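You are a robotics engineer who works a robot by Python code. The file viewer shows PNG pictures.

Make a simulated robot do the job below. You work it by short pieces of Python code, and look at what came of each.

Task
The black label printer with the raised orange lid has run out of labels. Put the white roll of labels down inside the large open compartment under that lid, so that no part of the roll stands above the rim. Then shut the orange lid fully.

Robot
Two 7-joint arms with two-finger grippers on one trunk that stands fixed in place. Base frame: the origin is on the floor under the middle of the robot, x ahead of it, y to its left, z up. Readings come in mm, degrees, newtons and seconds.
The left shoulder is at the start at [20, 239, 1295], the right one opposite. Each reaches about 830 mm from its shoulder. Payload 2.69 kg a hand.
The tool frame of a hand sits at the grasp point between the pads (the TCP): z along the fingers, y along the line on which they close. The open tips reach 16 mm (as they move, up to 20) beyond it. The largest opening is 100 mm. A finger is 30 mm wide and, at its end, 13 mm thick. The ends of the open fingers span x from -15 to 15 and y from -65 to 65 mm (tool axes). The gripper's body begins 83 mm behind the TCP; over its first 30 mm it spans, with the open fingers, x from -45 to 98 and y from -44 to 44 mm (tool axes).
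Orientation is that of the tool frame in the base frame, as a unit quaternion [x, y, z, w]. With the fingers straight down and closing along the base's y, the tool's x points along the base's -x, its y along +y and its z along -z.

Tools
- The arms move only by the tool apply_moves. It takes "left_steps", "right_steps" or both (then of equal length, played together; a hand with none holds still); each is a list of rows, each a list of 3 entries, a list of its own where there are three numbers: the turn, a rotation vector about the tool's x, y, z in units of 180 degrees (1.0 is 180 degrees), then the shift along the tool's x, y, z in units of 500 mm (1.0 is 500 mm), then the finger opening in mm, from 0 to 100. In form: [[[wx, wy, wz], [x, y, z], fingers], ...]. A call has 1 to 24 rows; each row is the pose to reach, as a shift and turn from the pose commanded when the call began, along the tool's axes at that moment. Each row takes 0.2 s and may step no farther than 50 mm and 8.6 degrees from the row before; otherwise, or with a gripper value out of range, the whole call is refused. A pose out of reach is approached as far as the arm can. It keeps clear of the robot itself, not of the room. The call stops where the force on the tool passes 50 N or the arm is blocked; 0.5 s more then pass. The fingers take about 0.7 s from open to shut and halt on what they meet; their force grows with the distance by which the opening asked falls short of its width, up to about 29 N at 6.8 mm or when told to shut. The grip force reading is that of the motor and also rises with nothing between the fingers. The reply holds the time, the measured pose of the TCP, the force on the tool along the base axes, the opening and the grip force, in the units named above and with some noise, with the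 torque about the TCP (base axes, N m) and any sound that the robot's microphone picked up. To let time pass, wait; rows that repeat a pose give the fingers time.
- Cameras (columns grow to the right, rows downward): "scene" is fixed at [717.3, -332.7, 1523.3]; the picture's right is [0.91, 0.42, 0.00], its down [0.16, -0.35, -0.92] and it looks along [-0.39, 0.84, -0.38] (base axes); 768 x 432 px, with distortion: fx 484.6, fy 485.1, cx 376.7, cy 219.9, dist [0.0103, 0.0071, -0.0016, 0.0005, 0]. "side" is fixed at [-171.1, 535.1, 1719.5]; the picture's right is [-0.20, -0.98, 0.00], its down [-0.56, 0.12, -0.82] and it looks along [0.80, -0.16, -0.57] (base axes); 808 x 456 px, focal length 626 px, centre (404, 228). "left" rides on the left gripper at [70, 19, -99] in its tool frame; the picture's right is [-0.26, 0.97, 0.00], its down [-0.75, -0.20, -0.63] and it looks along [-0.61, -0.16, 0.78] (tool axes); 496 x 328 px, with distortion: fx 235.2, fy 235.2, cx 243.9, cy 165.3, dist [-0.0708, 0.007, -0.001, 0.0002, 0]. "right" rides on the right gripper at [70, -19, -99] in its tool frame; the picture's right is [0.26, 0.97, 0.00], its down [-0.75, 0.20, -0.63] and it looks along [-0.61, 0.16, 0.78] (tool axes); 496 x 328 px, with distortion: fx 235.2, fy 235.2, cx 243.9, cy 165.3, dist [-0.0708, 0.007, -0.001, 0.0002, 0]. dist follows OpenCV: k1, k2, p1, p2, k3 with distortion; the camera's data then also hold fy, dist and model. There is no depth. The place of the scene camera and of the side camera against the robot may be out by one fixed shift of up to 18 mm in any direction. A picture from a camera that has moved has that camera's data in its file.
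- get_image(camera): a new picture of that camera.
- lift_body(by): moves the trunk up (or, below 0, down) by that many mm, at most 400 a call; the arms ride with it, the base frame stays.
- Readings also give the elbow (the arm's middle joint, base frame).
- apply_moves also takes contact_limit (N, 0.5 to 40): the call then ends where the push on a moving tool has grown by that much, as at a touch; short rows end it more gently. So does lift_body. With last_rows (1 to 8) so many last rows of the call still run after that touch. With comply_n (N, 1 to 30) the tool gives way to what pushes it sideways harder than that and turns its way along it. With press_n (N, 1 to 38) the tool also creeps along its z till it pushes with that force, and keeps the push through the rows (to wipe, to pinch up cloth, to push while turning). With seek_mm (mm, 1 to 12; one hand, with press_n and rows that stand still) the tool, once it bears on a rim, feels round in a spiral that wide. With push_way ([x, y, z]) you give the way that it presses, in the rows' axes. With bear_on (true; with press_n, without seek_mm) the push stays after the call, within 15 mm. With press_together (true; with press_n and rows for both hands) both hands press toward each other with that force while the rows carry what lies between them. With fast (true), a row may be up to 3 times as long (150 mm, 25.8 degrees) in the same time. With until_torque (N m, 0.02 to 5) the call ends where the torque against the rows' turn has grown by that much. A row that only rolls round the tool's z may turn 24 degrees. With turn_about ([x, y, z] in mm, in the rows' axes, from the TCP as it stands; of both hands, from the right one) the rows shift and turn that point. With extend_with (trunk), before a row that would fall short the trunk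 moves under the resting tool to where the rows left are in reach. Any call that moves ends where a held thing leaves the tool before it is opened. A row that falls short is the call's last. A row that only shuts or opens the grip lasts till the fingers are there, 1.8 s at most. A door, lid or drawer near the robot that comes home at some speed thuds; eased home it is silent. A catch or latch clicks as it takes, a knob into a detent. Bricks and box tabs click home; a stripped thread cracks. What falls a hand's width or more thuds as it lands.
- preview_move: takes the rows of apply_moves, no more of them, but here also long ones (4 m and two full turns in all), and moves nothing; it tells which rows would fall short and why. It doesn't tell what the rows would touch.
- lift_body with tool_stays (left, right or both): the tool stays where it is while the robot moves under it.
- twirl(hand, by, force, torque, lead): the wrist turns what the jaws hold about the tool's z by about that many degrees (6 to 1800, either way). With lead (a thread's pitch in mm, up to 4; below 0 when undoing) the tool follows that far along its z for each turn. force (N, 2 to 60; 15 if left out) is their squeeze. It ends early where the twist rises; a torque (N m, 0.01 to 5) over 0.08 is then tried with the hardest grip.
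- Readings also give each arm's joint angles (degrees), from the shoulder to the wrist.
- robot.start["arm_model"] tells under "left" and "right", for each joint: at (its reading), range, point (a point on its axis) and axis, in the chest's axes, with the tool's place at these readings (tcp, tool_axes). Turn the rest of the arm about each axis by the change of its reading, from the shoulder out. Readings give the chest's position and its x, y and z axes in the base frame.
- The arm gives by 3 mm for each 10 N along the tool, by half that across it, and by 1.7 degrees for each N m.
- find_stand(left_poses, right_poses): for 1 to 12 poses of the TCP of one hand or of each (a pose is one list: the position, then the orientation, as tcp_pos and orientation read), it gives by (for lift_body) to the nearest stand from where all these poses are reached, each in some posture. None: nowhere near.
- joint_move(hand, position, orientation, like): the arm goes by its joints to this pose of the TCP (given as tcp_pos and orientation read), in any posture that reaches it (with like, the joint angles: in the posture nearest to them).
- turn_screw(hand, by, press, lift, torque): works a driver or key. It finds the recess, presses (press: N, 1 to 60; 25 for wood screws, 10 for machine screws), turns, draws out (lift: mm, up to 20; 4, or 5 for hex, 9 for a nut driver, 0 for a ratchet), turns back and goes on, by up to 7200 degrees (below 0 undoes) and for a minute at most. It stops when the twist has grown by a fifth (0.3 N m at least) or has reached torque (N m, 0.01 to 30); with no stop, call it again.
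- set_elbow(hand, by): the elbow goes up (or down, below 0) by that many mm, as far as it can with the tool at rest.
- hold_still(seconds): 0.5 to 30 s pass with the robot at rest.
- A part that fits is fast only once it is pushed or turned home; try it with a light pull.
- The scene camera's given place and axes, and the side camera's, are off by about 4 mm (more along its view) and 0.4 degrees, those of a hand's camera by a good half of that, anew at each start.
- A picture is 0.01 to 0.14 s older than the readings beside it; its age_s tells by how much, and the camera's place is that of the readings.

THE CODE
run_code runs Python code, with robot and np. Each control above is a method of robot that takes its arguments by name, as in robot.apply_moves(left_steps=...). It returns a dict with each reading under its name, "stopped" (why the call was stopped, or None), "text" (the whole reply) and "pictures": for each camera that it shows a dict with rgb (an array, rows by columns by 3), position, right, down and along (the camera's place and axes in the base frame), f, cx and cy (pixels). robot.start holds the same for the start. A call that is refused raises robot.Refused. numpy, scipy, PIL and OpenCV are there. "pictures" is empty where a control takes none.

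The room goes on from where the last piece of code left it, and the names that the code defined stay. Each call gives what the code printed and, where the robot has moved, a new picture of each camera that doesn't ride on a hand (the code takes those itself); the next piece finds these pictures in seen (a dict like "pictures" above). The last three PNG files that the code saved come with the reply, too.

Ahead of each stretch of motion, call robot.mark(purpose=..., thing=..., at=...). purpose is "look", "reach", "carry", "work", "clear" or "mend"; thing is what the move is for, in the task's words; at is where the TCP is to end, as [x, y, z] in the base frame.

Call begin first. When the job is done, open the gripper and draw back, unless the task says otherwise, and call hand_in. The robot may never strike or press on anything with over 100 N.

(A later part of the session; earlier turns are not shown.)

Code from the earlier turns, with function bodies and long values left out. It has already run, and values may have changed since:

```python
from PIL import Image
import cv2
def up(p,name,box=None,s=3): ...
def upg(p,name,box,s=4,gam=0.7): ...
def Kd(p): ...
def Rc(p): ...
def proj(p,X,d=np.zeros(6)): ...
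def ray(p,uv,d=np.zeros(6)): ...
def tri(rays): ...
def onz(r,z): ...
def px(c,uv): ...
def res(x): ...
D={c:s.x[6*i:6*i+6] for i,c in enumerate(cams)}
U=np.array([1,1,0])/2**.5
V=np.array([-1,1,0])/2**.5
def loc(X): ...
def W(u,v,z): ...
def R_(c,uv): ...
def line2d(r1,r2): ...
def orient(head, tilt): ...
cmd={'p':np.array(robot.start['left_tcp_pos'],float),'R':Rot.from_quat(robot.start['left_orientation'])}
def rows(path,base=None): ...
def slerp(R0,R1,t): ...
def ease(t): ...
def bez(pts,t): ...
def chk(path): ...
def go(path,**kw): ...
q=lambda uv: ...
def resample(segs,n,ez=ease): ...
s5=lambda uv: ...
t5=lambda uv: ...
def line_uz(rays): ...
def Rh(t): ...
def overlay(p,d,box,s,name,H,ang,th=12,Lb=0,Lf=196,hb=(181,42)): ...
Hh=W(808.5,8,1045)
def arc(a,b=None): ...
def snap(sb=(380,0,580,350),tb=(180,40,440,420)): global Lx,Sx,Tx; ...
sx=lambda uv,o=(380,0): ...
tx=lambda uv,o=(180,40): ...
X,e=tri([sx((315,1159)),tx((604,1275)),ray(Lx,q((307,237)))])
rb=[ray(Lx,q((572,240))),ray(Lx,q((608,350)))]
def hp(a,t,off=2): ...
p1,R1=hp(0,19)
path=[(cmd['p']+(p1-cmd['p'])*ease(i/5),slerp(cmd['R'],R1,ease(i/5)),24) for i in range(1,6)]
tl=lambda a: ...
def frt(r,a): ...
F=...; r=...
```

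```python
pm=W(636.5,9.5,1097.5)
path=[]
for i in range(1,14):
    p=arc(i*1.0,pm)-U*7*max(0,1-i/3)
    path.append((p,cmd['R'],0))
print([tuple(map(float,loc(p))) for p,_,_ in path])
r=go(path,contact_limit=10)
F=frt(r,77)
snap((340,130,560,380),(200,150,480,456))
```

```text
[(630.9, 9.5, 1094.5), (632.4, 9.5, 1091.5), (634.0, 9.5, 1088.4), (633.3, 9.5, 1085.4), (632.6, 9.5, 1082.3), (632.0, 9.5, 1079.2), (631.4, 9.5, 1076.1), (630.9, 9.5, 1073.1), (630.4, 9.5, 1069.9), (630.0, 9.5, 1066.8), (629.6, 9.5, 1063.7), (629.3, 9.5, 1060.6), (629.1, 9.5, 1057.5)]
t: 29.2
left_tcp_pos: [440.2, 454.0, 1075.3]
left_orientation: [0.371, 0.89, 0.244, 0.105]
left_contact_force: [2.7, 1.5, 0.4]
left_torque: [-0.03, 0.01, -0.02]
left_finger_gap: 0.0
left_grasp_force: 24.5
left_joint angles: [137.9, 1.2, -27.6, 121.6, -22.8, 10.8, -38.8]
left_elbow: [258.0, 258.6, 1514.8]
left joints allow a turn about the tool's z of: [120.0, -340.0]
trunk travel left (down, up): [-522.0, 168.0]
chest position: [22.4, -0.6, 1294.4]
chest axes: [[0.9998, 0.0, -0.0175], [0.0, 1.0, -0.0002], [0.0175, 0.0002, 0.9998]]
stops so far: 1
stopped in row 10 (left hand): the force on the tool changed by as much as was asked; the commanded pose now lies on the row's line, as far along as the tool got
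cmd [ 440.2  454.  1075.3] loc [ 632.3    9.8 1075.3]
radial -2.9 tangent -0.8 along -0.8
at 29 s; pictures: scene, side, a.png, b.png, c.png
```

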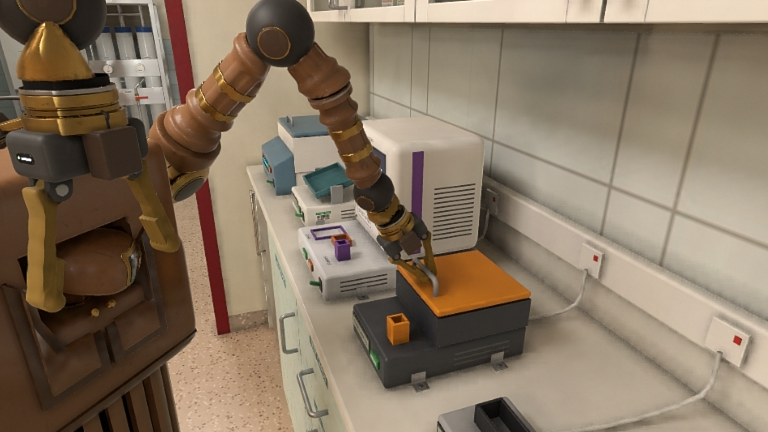

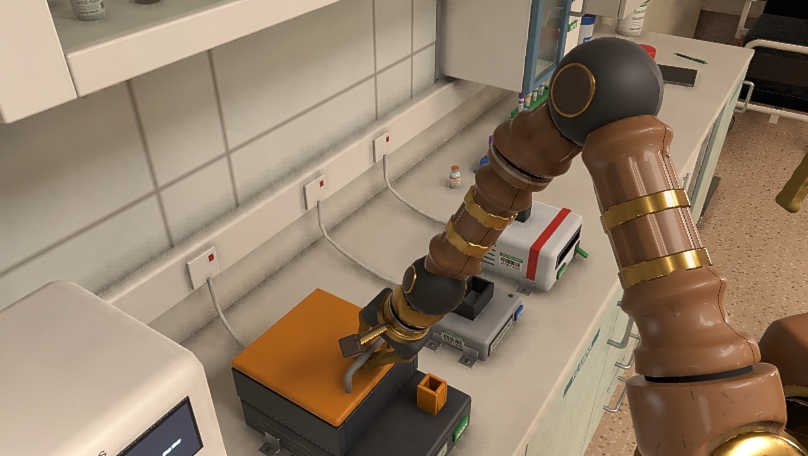

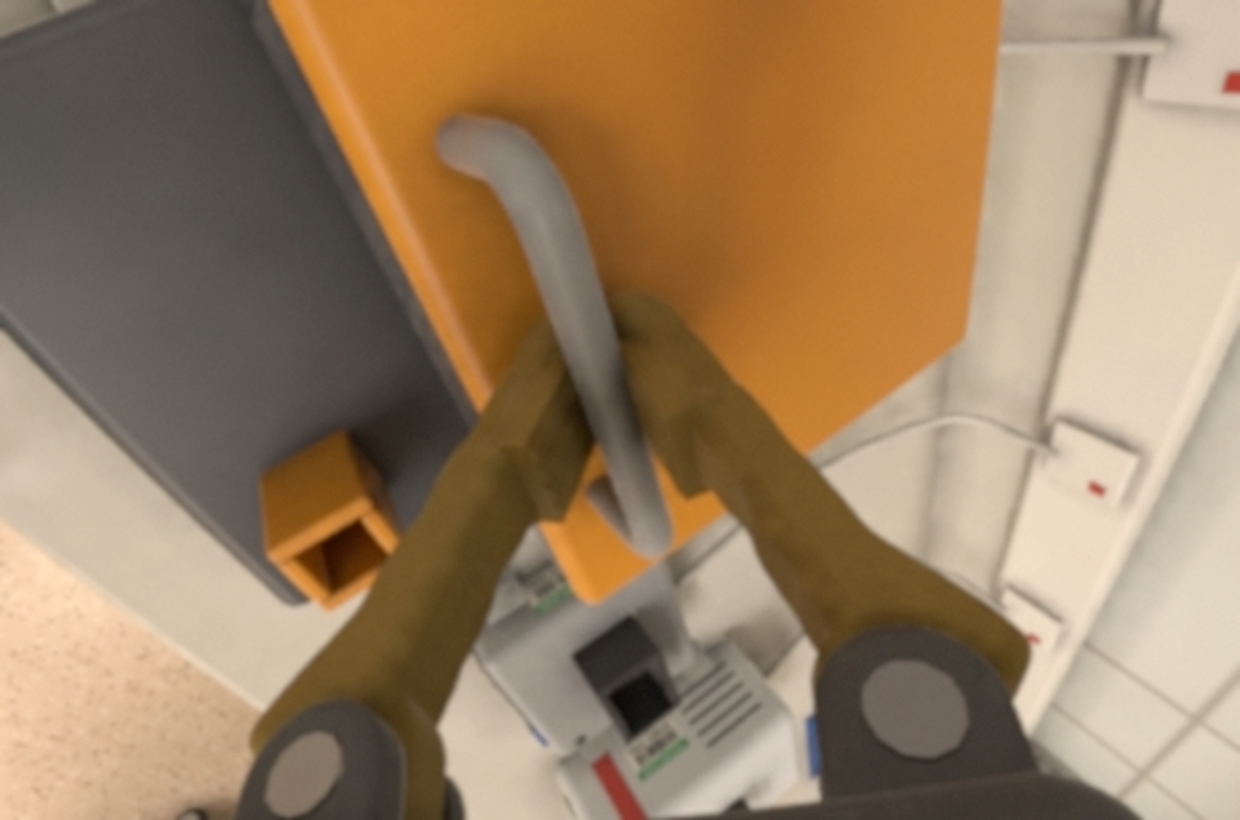

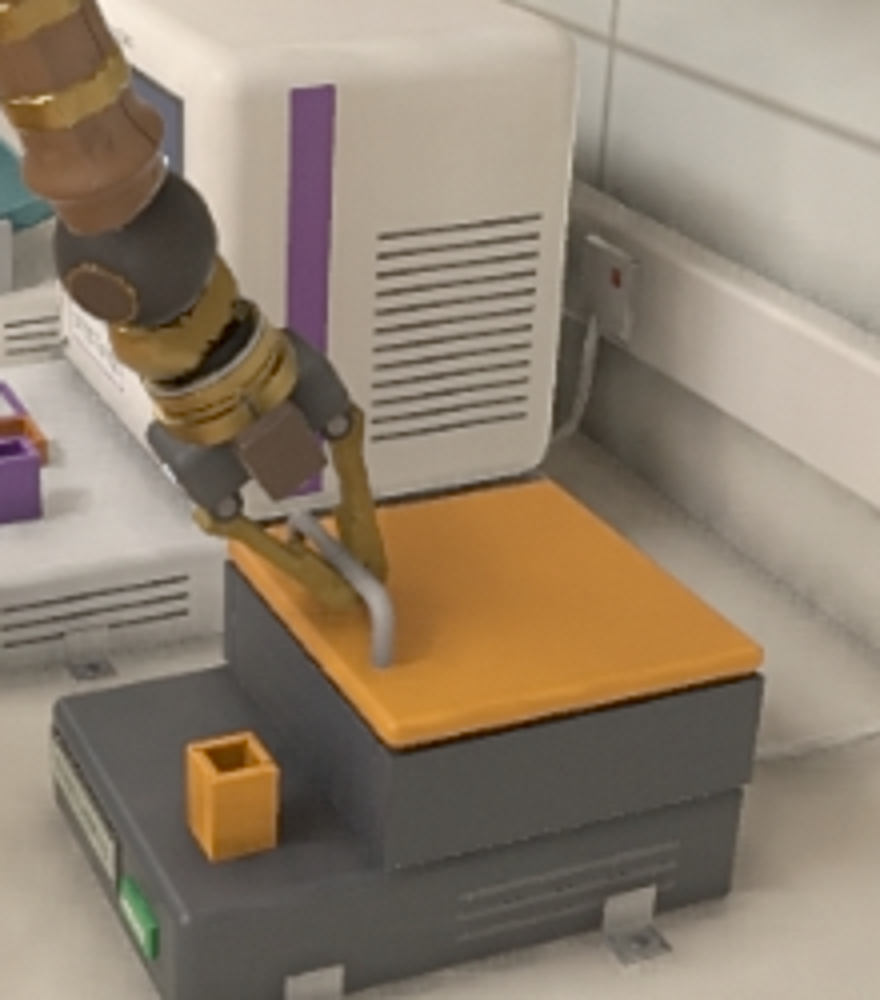

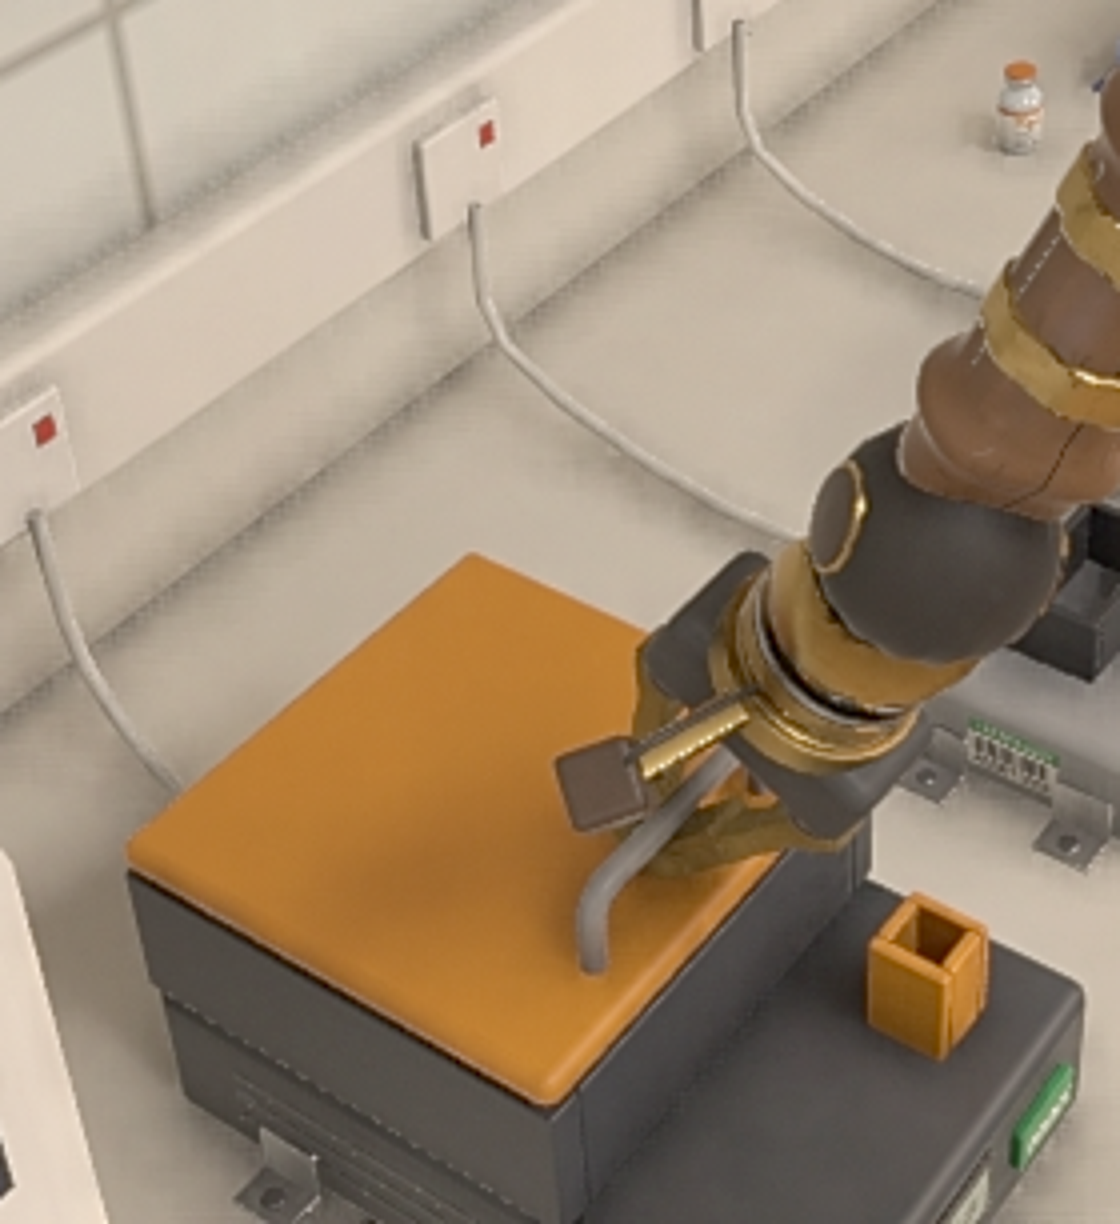

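```python
def avg(c,n=6):
    ps=[robot.get_image(camera=c)['pictures'][c] for _ in range(n)]
    p=dict(ps[0]);p['rgb']=np.mean([np.asarray(x['rgb'],float) for x in ps],axis=0);return p
def seam(p,d,v):
    us=np.arange(595,825,0.2);zs=np.arange(1060,1005,-0.2)
    G=np.array([[W(u,v,z) for u in us] for z in zs]).reshape(-1,3)
    uv=proj(p,G,d).reshape(len(zs),len(us),2).astype(np.float32)
    im=cv2.remap(np.asarray(p['rgb'],np.float32),uv[...,0],uv[...,1],cv2.INTER_CUBIC)
    o=im[...,0]-im[...,2];out=[]
    for u0 in (625,665,705,745,785):
        col=o[:,(us>u0-8)&(us<u0+8)].mean(1);ref=col[np.argmin(abs(zs-1038))]
        idx=np.where(col>ref/2)[0];out.append(round(float(zs[idx.max()]),1))
    print(out)
    return (np.clip(im/255,0,1)**.7*255).astype(np.uint8)
Sa,Ta=avg('scene'),avg('side')
Image.fromarray(np.vstack([seam(Sa,D['scene'],-89.5),seam(Ta,D['side'],106.5)])).save('a.png')
```

```text
[1033.8, 1033.4, 1033.4, 1033.2, 1033.0]
[1033.2, 1033.4, 1033.2, 1033.2, 1033.2]
at 29 s; pictures: a.png
```

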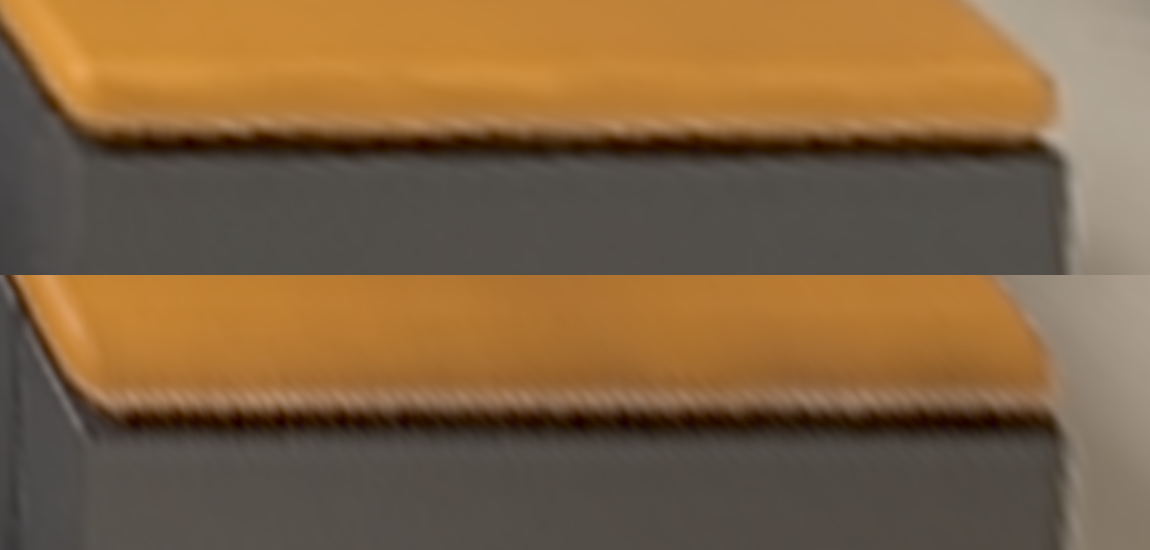

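```python
back=-cmd['R'].apply([0,0,1]);p0=cmd['p'].copy();pe=p0+back*130
robot.mark(purpose='clear',thing='orange lid',at=list(map(float,pe)))
r=go([(p0,cmd['R'],24)])
if r['stopped'] is None and r['left_finger_gap']>20:
    r=go([(p0+back*d,cmd['R'],g) for d,g in ((10,24),(28,24),(52,30),(80,50),(108,70),(130,80))])
Sa,Ta=avg('scene'),avg('side')
Image.fromarray(np.vstack([seam(Sa,D['scene'],-89.5),seam(Ta,D['side'],106.5)])).save('a.png')
upg(Sa,'b.png',(330,130,600,432),3)
```

```text
t: 30.5
left_tcp_pos: [438.1, 453.2, 1075.5]
left_orientation: [0.37, 0.89, 0.243, 0.105]
left_contact_force: [-0.4, 1.0, 0.1]
left_mean force: [-0.01, 0.38, 0.01]
left_torque: [0.0, 0.01, -0.03]
left_finger_gap: 23.9
left_grasp_force: 0.0
left_joint angles: [138.0, 1.2, -27.6, 121.8, -22.8, 10.9, -38.8]
left_elbow: [250.9, 256.9, 1517.5]
left joints allow a turn about the tool's z of: [120.0, -340.0]
trunk travel left (down, up): [-522.0, 168.0]
chest position: [22.2, -0.8, 1294.5]
chest axes: [[0.9999, 0.0, -0.0173], [0.0, 1.0, 0.0], [0.0173, 0.0, 0.9999]]
stops so far: 1
cmd [ 440.2  454.  1075.3] loc [ 630.2   10.7 1075.5]
t: 32.3
left_tcp_pos: [390.8, 406.3, 1187.1]
left_orientation: [0.368, 0.891, 0.244, 0.106]
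left_contact_force: [0.4, 0.0, 0.3]
left_torque: [0.0, 0.01, -0.01]
left_finger_gap: 79.5
left_grasp_force: 0.1
left_joint angles: [164.2, -4.7, -23.7, 134.2, -24.9, -4.1, -39.5]
left_elbow: [133.7, 223.3, 1598.6]
left joints allow a turn about the tool's z of: [180.0, -220.0]
trunk travel left (down, up): [-522.0, 168.0]
chest position: [22.3, -0.7, 1294.5]
chest axes: [[0.9998, 0.0, -0.0174], [0.0, 1.0, -0.0001], [0.0174, 0.0001, 0.9998]]
stops so far: 1
cmd [ 392.4  407.7 1187. ] loc [ 563.6   11.  1187.1]
[1033.4, 1033.2, 1033.4, 1033.0, 1033.0]
[1033.0, 1033.2, 1033.2, 1033.2, 1033.2]
at 32 s; pictures: scene, side, a.png, b.png
```

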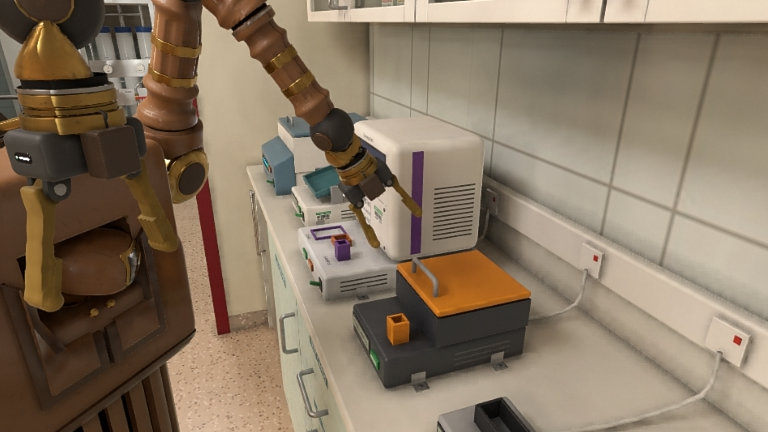

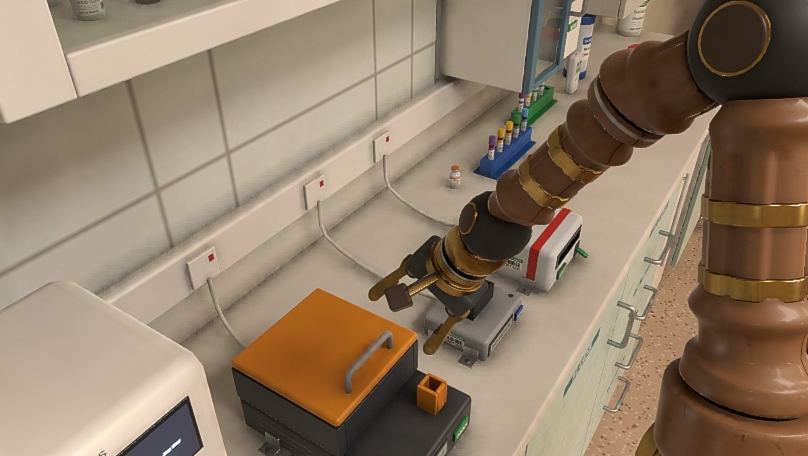

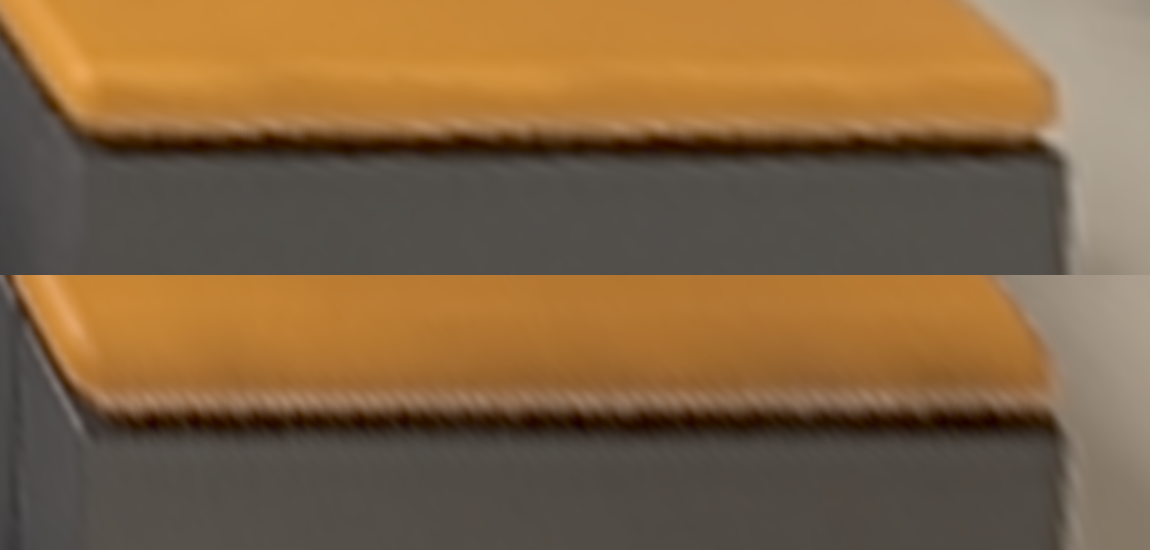

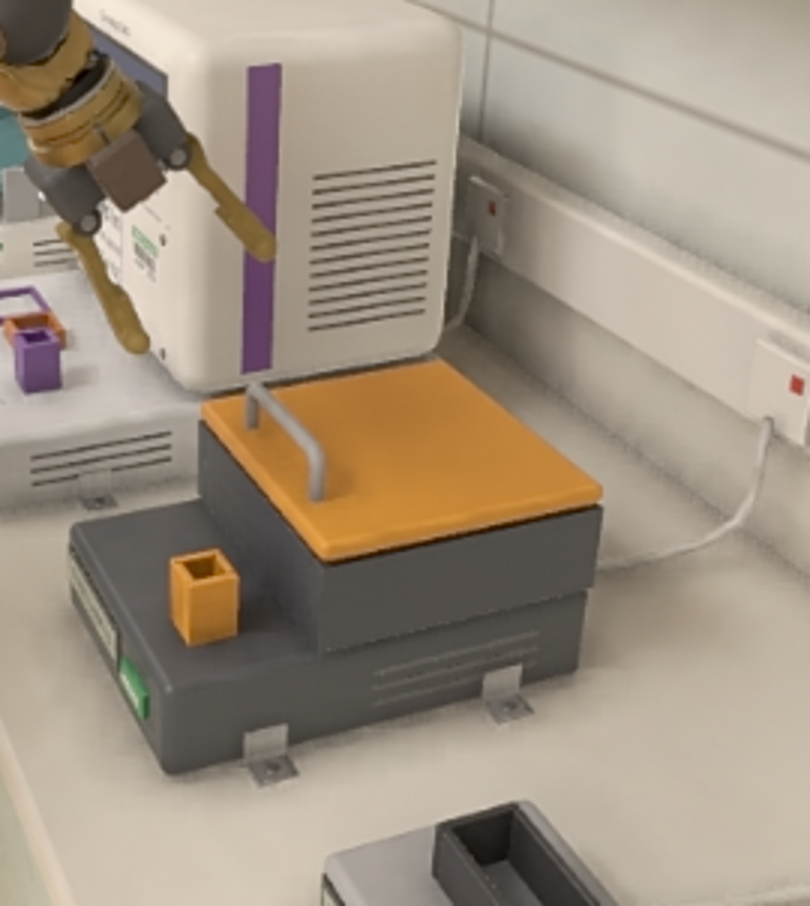

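Request:
hand_in()

```text
Handed in.
```

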